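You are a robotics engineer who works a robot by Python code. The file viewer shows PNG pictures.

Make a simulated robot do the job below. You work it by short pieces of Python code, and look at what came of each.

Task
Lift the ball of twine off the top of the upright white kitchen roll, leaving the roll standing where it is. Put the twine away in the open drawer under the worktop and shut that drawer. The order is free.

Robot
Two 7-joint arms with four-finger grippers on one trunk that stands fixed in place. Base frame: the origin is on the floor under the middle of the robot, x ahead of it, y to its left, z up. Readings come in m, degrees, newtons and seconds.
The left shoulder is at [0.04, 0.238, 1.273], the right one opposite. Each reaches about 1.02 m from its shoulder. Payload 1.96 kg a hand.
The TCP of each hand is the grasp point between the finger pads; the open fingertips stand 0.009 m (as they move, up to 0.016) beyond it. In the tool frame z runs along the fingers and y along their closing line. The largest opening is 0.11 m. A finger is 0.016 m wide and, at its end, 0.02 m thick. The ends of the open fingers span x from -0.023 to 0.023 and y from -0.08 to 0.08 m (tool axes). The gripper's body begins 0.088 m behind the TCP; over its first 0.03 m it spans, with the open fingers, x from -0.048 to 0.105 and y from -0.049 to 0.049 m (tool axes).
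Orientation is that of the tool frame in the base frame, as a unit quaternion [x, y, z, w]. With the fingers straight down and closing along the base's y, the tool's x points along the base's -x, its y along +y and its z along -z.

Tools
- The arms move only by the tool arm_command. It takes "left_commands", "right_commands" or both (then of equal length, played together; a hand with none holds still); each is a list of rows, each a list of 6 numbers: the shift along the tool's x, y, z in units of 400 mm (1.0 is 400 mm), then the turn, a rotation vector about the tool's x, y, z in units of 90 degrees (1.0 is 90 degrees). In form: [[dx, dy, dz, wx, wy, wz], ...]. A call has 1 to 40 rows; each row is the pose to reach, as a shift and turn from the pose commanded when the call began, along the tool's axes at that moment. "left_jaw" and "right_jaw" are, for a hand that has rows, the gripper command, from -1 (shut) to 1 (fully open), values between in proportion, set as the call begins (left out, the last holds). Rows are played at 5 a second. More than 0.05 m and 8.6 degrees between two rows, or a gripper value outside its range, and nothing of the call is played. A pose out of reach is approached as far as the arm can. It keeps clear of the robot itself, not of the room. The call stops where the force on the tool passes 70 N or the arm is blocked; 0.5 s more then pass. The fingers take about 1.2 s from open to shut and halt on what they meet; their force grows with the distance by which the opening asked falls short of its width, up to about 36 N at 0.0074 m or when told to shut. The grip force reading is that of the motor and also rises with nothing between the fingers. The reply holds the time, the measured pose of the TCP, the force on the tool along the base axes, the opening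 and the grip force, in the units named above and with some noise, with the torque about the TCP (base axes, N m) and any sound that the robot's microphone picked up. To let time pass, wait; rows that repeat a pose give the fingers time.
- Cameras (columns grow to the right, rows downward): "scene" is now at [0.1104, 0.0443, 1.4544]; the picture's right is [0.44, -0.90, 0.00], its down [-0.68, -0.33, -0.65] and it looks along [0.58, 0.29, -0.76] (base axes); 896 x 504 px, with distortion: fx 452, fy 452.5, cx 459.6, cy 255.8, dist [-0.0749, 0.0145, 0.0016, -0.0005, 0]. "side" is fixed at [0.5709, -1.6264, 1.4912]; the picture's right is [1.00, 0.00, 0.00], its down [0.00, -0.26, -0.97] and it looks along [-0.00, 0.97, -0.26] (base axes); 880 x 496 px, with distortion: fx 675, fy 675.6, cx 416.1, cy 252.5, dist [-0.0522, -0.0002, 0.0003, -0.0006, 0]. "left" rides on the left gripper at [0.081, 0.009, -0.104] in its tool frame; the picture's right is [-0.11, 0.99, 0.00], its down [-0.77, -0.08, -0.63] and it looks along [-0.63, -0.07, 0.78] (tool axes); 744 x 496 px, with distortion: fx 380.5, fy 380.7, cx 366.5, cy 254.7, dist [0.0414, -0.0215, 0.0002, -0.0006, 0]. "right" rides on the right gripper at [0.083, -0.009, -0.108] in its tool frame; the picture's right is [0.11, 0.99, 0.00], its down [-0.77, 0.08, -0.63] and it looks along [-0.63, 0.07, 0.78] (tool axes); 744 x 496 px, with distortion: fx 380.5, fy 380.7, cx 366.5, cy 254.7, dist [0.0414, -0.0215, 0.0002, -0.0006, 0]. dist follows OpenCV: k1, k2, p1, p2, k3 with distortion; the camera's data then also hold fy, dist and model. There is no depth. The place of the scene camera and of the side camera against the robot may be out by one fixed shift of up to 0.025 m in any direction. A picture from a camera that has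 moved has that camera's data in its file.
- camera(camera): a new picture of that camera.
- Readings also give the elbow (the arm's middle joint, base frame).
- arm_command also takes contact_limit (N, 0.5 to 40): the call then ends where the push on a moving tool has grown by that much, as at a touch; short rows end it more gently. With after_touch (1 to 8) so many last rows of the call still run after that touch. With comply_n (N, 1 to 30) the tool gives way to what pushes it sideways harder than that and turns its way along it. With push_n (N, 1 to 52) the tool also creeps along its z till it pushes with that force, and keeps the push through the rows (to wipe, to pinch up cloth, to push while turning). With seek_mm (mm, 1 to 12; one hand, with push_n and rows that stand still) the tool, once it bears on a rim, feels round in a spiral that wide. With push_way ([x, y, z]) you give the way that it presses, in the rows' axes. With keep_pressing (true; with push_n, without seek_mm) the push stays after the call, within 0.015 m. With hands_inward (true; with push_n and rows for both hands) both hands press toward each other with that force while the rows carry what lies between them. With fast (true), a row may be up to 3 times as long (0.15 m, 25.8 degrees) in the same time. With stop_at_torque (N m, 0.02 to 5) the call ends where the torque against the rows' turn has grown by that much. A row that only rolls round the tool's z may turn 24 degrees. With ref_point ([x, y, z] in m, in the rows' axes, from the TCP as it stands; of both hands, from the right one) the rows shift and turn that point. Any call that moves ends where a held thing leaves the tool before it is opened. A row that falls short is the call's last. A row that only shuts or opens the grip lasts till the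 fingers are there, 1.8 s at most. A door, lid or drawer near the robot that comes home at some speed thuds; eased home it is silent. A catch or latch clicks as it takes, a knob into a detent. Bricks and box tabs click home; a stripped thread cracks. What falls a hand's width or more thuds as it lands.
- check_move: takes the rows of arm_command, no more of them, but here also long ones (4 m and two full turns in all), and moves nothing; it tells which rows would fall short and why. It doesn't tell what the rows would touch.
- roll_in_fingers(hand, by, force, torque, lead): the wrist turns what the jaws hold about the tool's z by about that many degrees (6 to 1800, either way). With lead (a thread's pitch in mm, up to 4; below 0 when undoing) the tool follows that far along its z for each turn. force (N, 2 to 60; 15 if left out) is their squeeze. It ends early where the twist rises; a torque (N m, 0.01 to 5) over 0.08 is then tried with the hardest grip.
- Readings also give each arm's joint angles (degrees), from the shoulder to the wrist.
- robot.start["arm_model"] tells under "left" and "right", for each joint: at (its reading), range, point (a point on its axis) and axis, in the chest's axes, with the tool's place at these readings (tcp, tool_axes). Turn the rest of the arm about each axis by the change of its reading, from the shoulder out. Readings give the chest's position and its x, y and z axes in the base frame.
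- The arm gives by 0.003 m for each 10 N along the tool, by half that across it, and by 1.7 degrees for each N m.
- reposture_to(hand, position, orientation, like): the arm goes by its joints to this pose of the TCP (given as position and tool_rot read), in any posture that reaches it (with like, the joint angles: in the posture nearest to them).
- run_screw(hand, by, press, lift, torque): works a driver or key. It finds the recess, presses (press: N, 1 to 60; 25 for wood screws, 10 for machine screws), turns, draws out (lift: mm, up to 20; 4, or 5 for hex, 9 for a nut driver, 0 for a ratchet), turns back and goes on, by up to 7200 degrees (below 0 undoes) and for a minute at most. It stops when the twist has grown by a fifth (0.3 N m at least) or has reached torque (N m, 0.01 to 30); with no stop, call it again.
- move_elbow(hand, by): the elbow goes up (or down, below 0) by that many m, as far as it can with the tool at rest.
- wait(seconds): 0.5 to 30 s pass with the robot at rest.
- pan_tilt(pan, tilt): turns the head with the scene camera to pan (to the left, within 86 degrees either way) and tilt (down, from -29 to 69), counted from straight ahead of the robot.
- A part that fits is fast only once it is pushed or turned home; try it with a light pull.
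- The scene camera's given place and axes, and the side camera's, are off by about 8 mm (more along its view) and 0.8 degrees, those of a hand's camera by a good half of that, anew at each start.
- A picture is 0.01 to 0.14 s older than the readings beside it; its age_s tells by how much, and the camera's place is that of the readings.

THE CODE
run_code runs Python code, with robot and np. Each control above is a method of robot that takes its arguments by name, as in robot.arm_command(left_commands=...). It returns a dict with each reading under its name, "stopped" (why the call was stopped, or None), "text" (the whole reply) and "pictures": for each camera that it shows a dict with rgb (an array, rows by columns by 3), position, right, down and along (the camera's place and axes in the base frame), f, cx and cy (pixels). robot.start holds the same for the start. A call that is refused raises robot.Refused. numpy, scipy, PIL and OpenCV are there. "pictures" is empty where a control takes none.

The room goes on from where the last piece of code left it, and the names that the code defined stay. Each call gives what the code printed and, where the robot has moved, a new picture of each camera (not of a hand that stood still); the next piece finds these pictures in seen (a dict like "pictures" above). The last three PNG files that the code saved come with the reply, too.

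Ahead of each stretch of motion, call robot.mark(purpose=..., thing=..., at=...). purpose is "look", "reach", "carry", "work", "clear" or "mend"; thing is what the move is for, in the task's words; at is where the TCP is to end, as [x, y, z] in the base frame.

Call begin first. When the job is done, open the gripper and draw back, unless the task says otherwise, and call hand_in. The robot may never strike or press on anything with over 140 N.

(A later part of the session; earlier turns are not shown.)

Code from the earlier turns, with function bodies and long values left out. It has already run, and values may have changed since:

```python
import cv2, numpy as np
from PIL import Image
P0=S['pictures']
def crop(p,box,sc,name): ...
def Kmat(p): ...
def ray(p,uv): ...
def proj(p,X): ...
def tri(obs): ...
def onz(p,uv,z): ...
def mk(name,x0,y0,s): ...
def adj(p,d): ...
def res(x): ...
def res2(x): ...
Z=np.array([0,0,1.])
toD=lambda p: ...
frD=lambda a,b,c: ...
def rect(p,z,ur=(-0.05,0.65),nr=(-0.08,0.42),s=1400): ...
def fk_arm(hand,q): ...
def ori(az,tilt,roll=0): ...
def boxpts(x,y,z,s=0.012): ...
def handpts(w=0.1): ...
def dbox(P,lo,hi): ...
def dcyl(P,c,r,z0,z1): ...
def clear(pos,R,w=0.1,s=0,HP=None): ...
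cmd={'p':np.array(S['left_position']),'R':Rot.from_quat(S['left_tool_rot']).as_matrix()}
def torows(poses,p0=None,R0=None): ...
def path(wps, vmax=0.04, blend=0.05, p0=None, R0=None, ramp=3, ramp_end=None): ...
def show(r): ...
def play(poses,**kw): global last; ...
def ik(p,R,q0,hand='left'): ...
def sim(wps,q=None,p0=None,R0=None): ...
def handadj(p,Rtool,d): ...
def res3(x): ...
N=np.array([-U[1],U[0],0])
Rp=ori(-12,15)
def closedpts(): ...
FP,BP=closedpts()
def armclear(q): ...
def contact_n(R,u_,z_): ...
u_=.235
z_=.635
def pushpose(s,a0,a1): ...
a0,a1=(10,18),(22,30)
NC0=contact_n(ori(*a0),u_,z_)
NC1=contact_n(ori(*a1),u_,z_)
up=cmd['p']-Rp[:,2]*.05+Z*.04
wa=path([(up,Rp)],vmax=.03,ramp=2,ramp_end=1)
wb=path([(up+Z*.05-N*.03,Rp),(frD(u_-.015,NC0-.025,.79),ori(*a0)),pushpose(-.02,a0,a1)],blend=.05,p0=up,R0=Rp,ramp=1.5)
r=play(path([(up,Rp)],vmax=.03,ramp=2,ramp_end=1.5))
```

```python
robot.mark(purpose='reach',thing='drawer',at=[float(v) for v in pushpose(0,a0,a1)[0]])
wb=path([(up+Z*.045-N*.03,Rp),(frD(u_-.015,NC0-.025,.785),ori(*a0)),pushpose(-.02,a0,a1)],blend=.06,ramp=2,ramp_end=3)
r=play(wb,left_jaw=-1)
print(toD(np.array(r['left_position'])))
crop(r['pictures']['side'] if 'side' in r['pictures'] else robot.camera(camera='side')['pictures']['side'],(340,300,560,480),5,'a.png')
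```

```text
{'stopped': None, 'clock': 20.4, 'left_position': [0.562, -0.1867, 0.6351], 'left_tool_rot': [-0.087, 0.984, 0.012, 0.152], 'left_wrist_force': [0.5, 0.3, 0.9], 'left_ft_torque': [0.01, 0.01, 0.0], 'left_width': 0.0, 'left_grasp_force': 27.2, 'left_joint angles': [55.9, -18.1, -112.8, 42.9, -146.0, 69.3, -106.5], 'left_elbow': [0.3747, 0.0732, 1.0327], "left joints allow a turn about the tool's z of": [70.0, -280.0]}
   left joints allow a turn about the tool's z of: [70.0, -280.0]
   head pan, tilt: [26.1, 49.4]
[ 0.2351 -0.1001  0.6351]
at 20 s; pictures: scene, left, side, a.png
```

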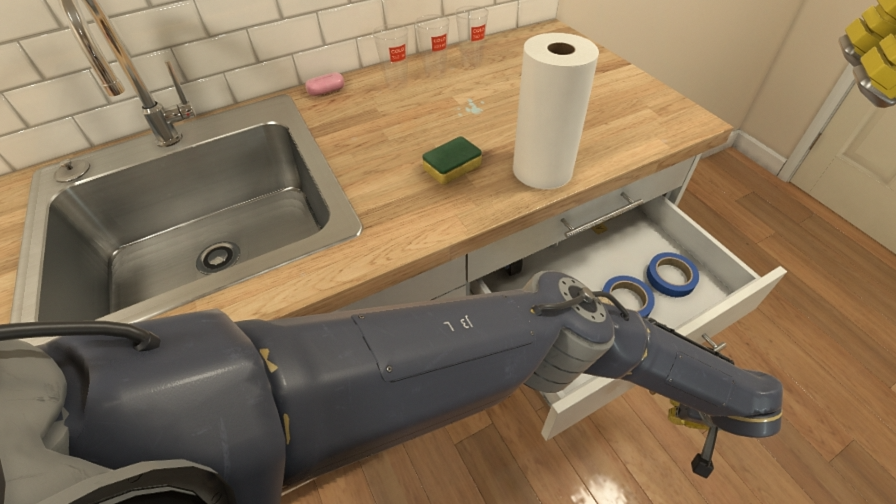

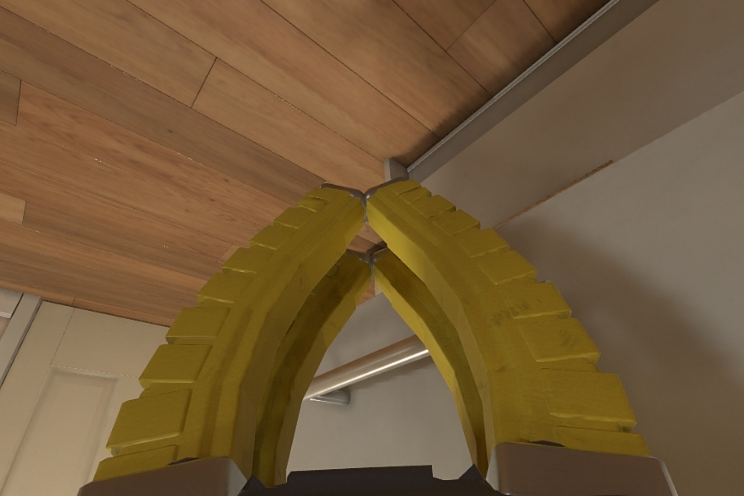

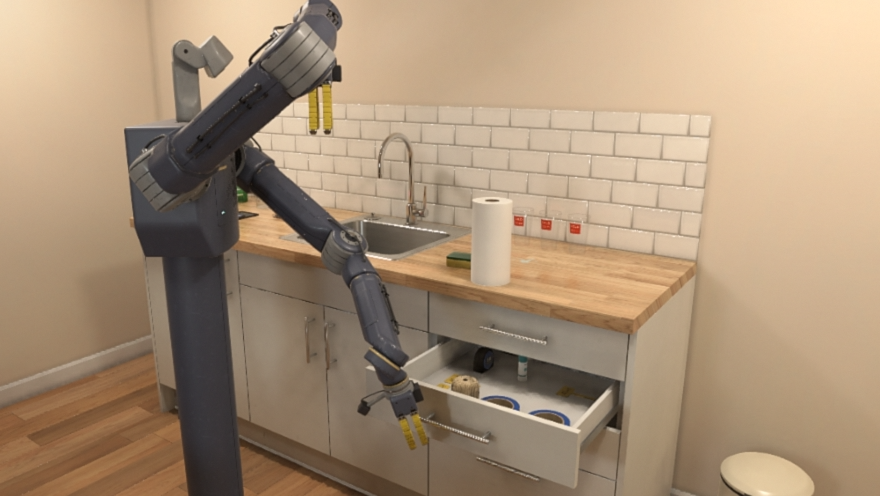

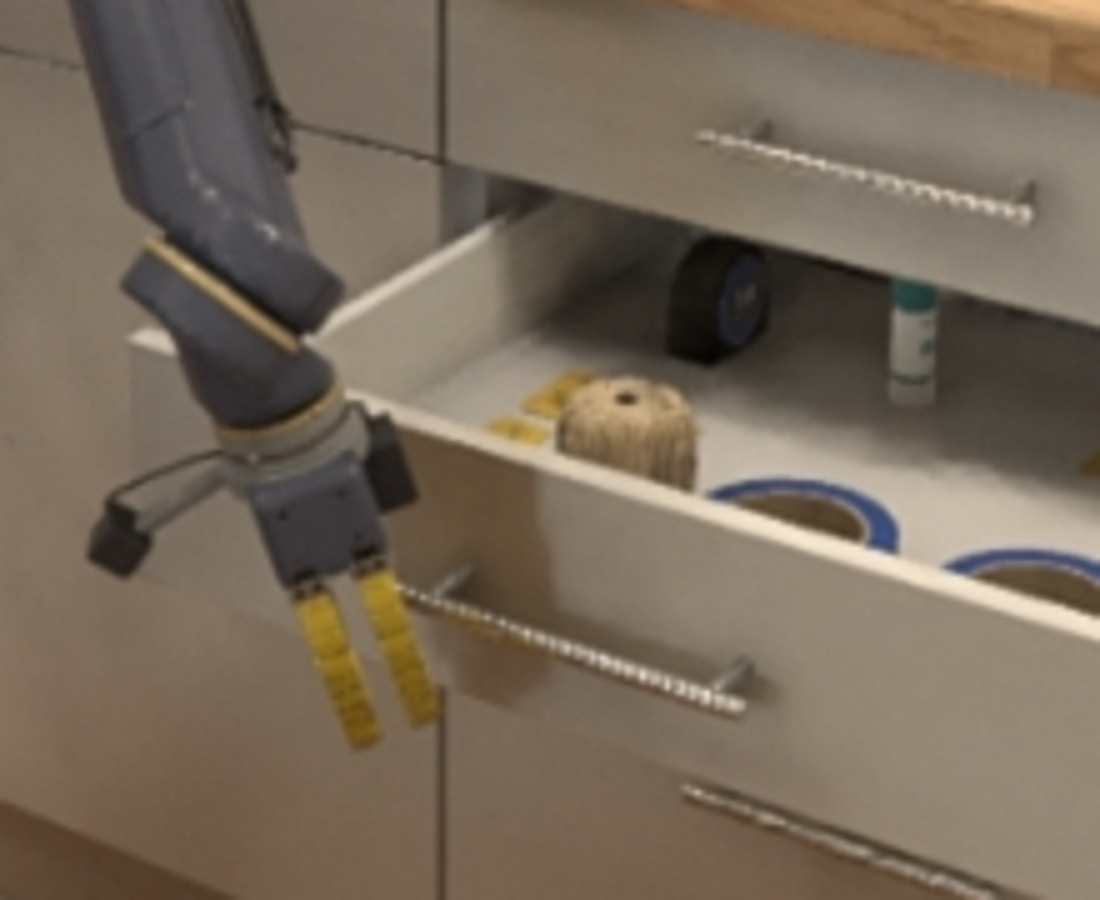

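```python
steps=[.005,.006,.006,.006,.008,.011,.014]+[.016]*11+[.014,.012,.009,.006]
ss=-.02+np.cumsum(steps);print(ss[-1])
robot.mark(purpose='work',thing='drawer',at=[float(v) for v in pushpose(.295,a0,a1)[0]])
r=play([pushpose(s,a0,a1) for s in ss])
print(toD(np.array(r['left_position'])),armclear(r['left_joint angles']))
crop(robot.camera(camera='side')['pictures']['side'],(400,260,660,460),4,'a.png')
```

```text
0.2530000000000001
{'stopped': None, 'clock': 25.1, 'left_position': [0.7177, 0.0368, 0.6353], 'left_tool_rot': [-0.181, 0.95, 0.049, 0.251], 'left_wrist_force': [1.0, -5.2, -0.8], 'left_ft_torque': [0.1, -0.02, -0.02], 'left_width': 0.0, 'left_grasp_force': 25.6, 'left_joint angles': [60.9, -3.4, -117.7, 39.6, -145.0, 57.5, -98.1], 'left_elbow': [0.4159, 0.1852, 1.0463], "left joints allow a turn about the tool's z of": [80.0, -280.0]}
   left joints allow a turn about the tool's z of: [80.0, -280.0]
   head pan, tilt: [26.1, 49.4]
[0.2351 0.1723 0.6353] 0.10135742389751469
at 25 s; pictures: scene, left, side, a.png
```

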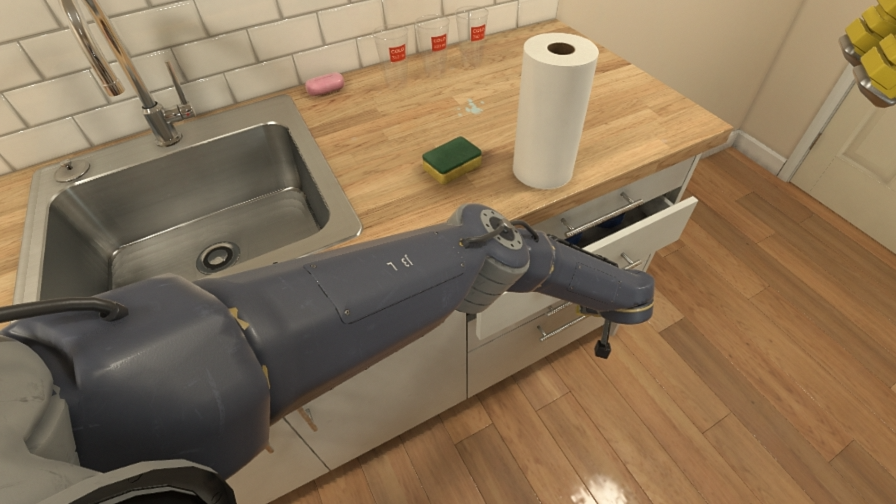

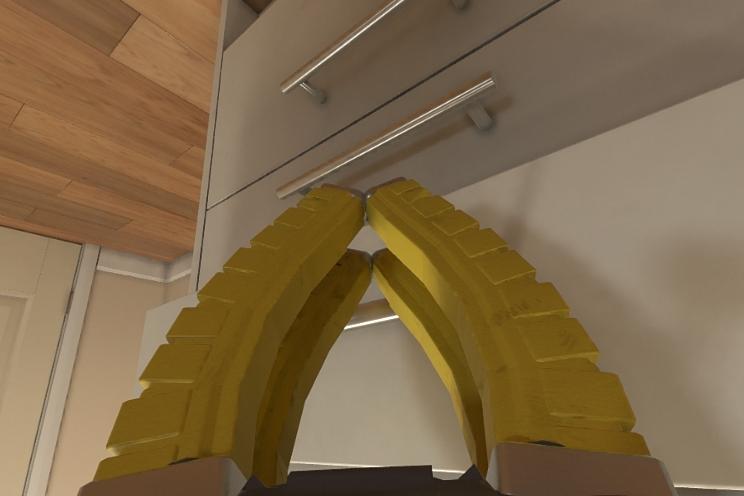

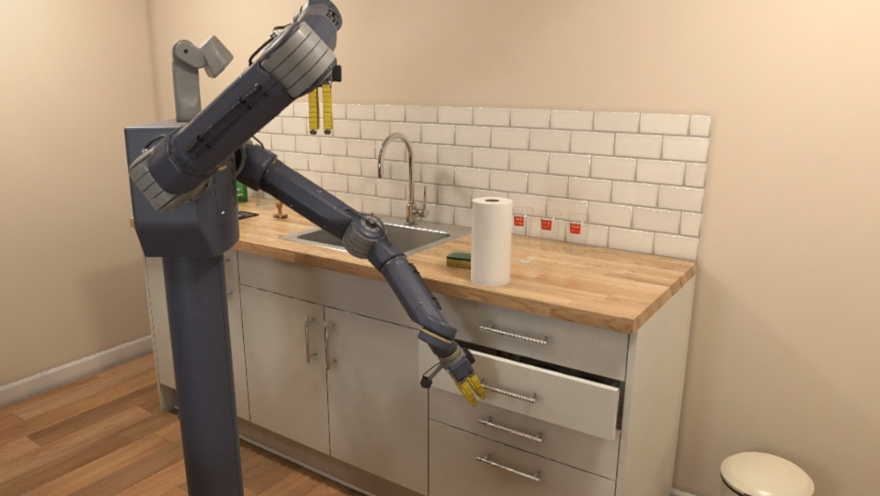

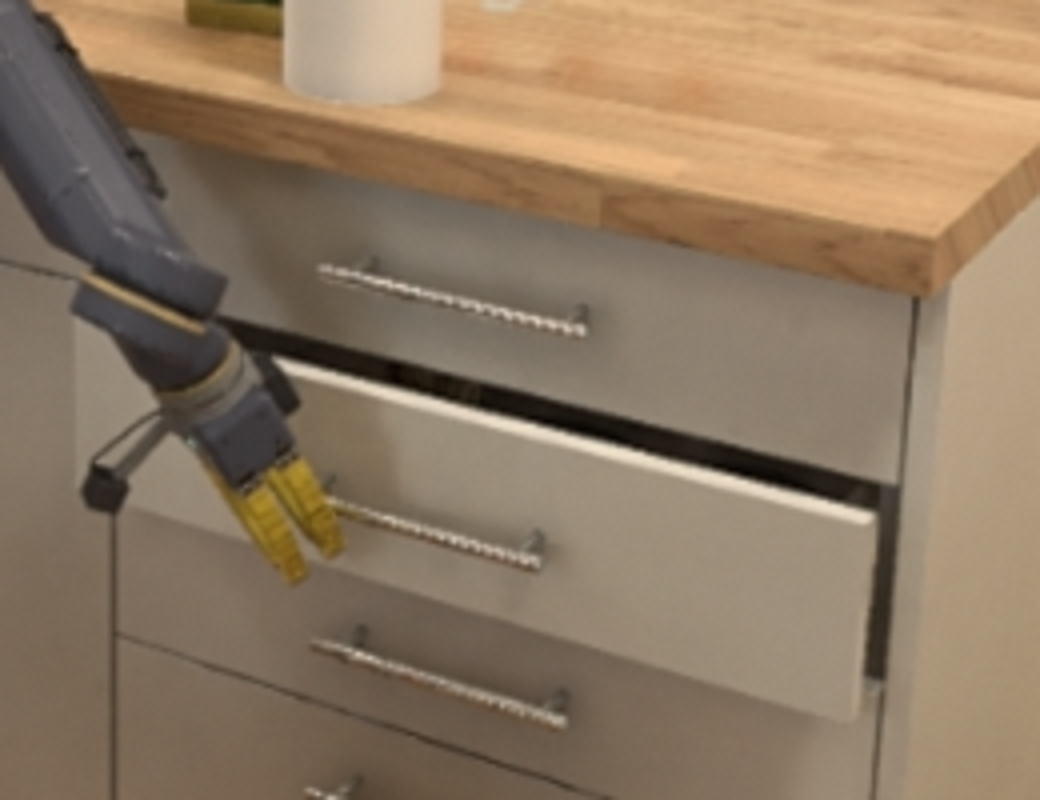

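```python
r=play([pushpose(s,a0,a1) for s in .253+.0045*np.arange(1,16)],contact_limit=12)
print(toD(np.array(r['left_position'])),armclear(r['left_joint angles']))
crop(robot.camera(camera='side')['pictures']['side'],(400,260,660,460),4,'a.png')
crop(robot.camera(camera='scene')['pictures']['scene'],(540,140,740,340),5,'b.png')
```

```text
{'stopped': "stopped in row 14 (left hand): the force on the tool changed by as much as was asked; the commanded pose now lies on the row's line, as far along as the tool got", 'clock': 28.4, 'left_position': [0.749, 0.0808, 0.635], 'left_tool_rot': [-0.184, 0.948, 0.05, 0.253], 'left_wrist_force': [-2.6, -2.4, 1.3], 'left_ft_torque': [0.05, -0.05, 0.07], 'left_width': 0.0, 'left_grasp_force': 27.3, 'left_joint angles': [60.2, -2.1, -115.6, 32.7, -140.4, 52.4, -104.5], 'left_elbow': [0.4164, 0.1934, 1.0406], "left joints allow a turn about the tool's z of": [70.0, -280.0]}
   left joints allow a turn about the tool's z of: [70.0, -280.0]
   head pan, tilt: [26.1, 49.4]
   heard: click
   stopped in row 14 (left hand): the force on the tool changed by as much as was asked; the commanded pose now lies on the row's line, as far along as the tool got
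[0.2357 0.2263 0.635 ] 0.06700925361262067
at 28 s; pictures: scene, left, side, a.png, b.png
```

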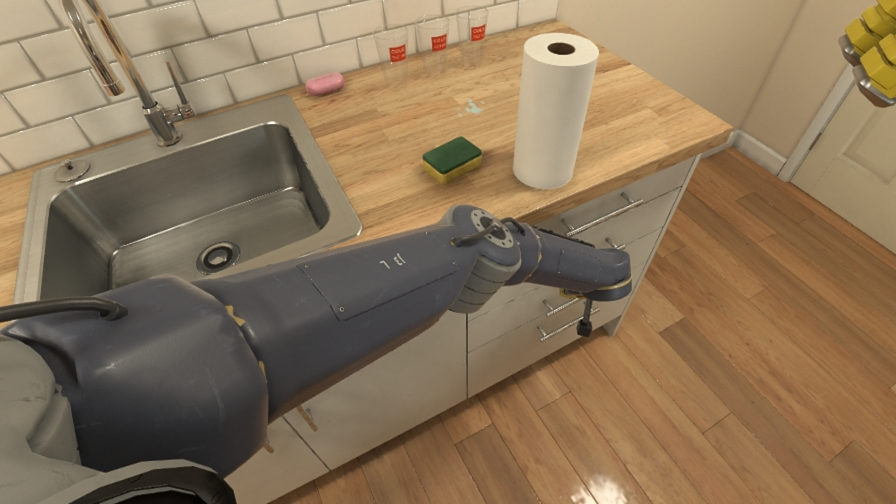

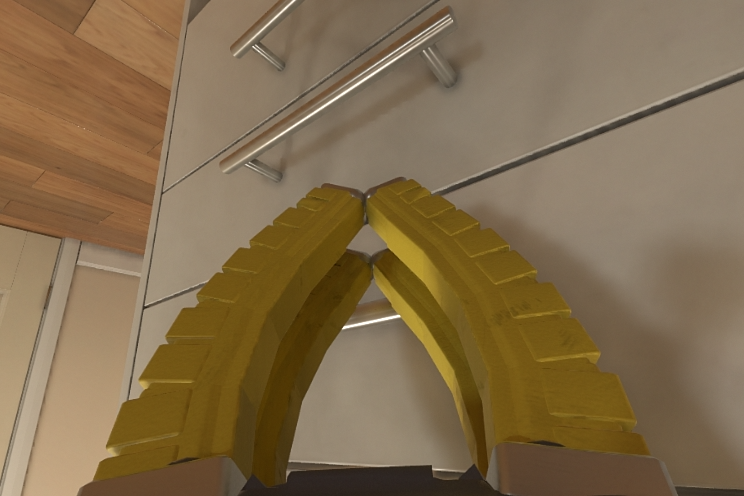

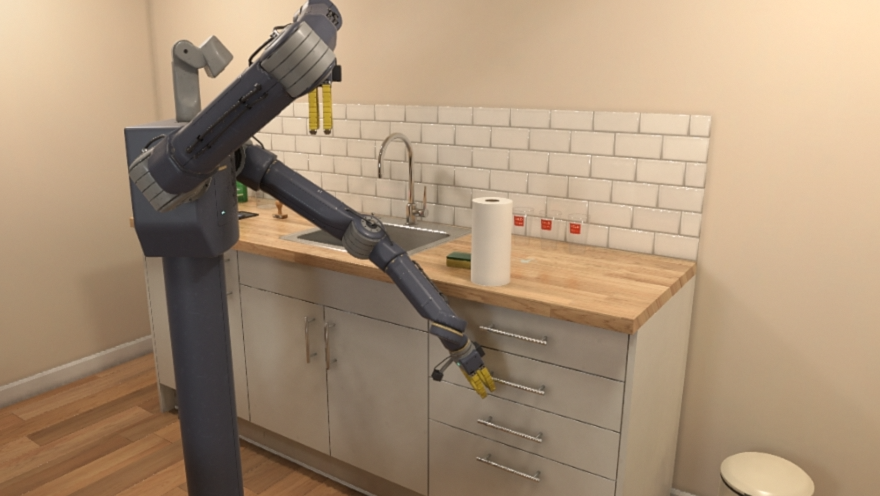

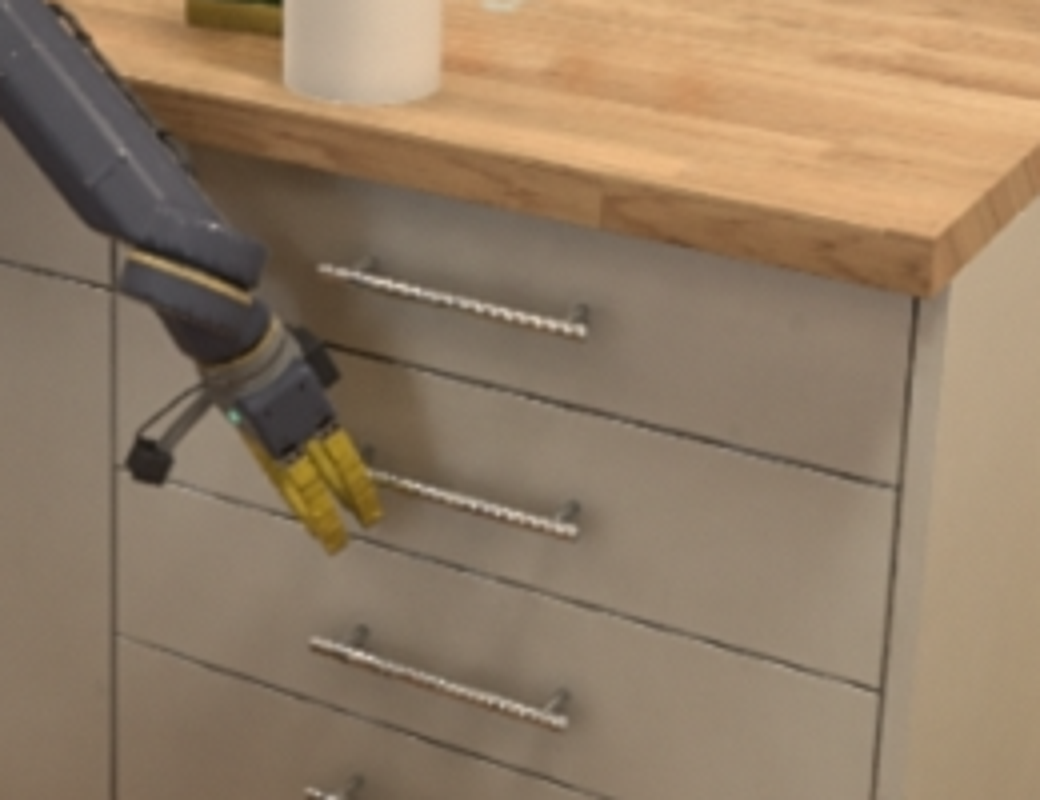

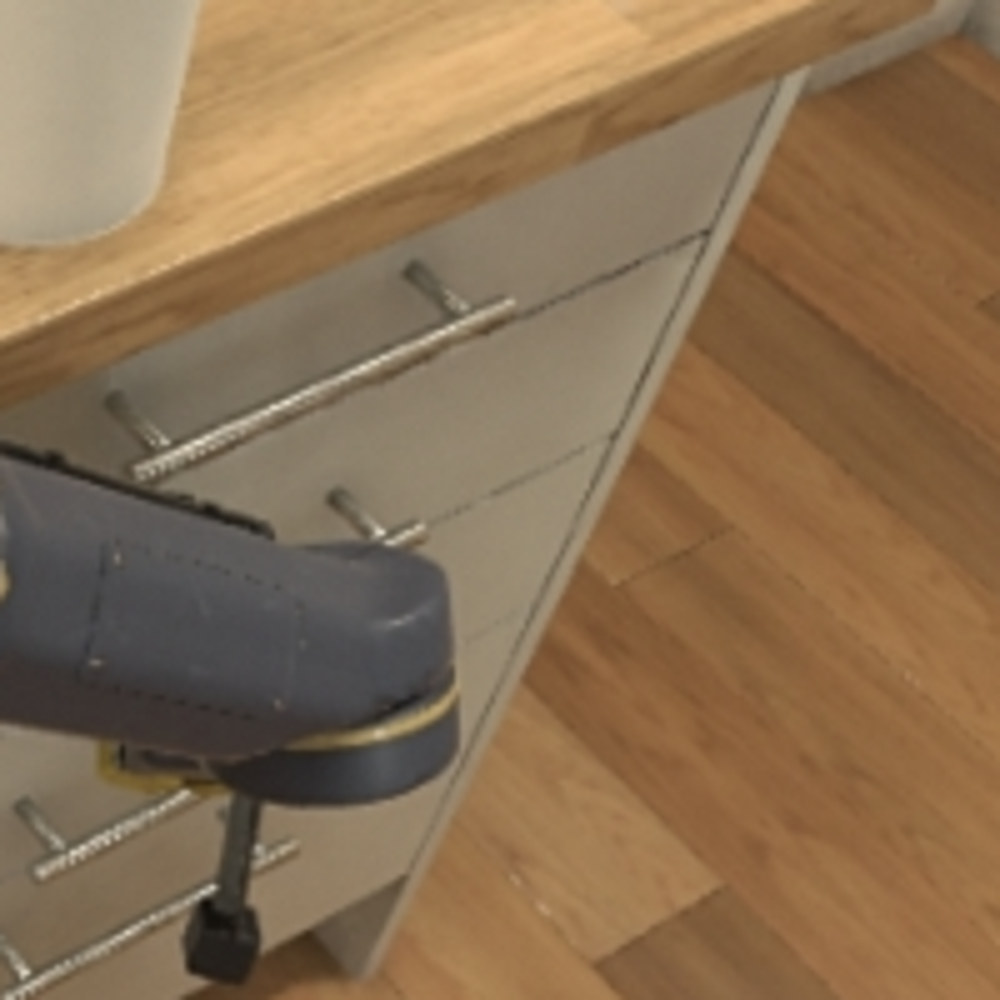

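```python
end=frD(.16,.06,.78)
w=path([(cmd['p']-N*.09,cmd['R']),(end,ori(15,20))],blend=.04,ramp=2,ramp_end=3)
chk=robot.check_move(left_commands=torows(w))['text'];print(chk)
if 'fall short' not in chk:
    robot.mark(purpose='clear',thing='drawer',at=[float(v) for v in end])
    r=play(w,left_jaw=1)
    ps_=robot.camera(camera='side')['pictures']['side'];pc=robot.camera(camera='scene')['pictures']['scene']
    crop(ps_,(400,160,680,490),3,'a.png')
    Image.fromarray(((pc['rgb'].astype(int)+P0['scene']['rgb'])//2).astype(np.uint8)).crop((280,0,740,220)).resize((1380,660),Image.BICUBIC).save('b.png')
```

```text
every row is in reach
{'stopped': None, 'clock': 30.7, 'left_position': [0.5905, -0.0098, 0.7806], 'left_tool_rot': [-0.129, 0.976, 0.022, 0.174], 'left_wrist_force': [-0.9, -0.5, 0.8], 'left_ft_torque': [-0.02, 0.02, -0.02], 'left_width': 0.1098, 'left_grasp_force': 0.1, 'left_joint angles': [79.3, 6.7, -119.6, 88.8, -145.3, 77.5, -88.6], 'left_elbow': [0.4726, 0.2601, 1.173], "left joints allow a turn about the tool's z of": [100.0, -280.0]}
   left joints allow a turn about the tool's z of: [100.0, -280.0]
   head pan, tilt: [26.1, 49.4]
at 31 s; pictures: scene, left, side, a.png, b.png
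```

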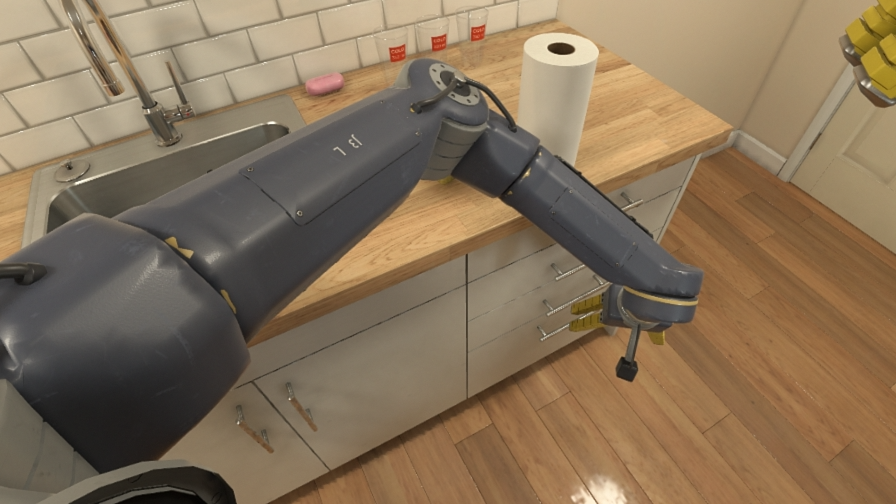

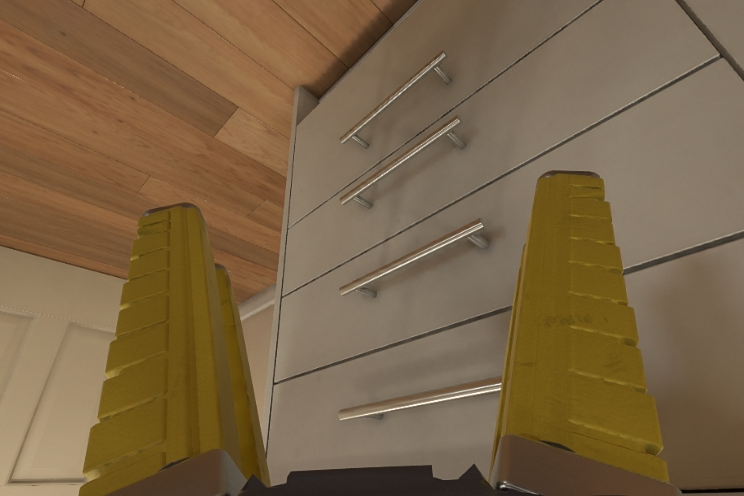

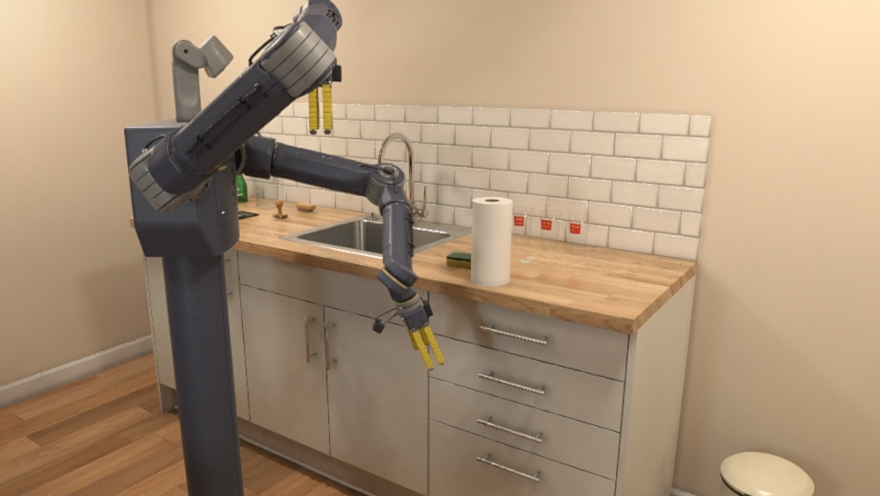

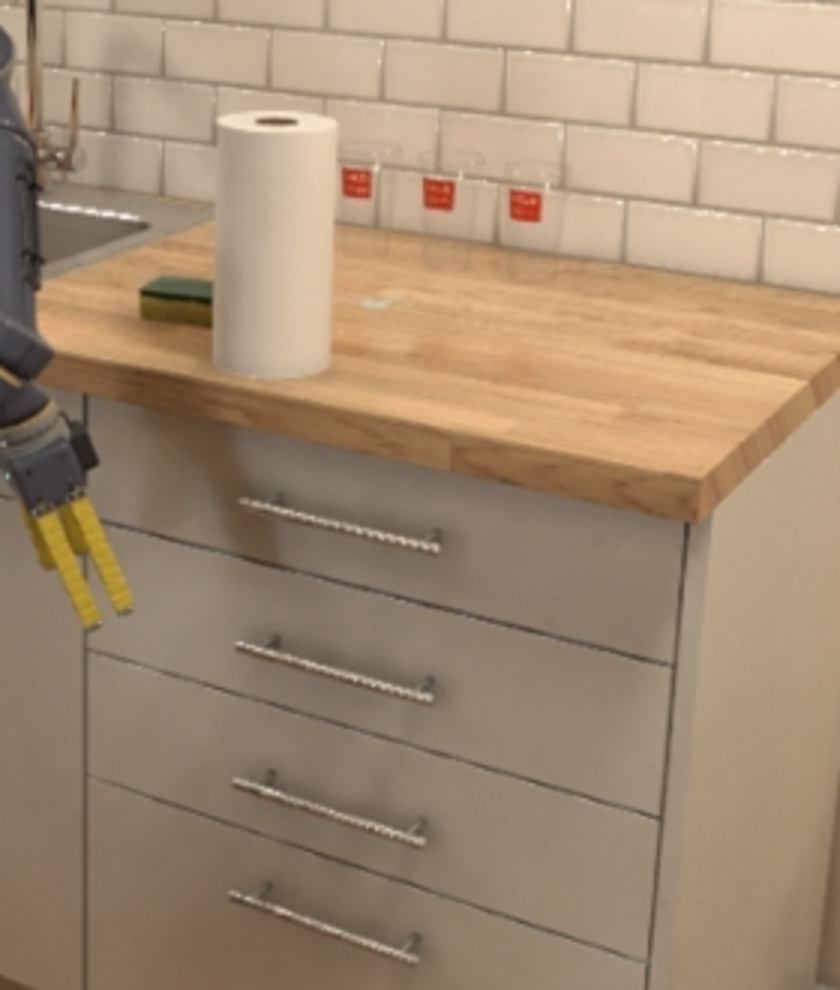

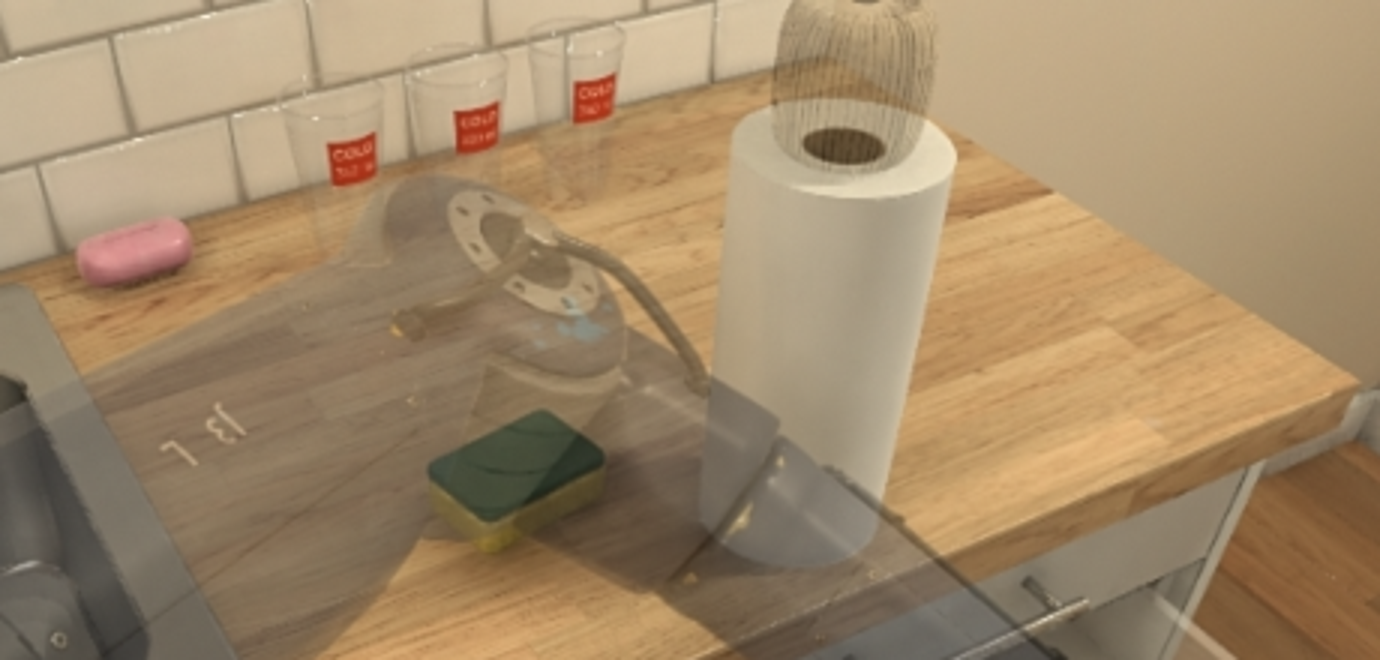

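Request:
hand_in()

```text
Handed in.
```

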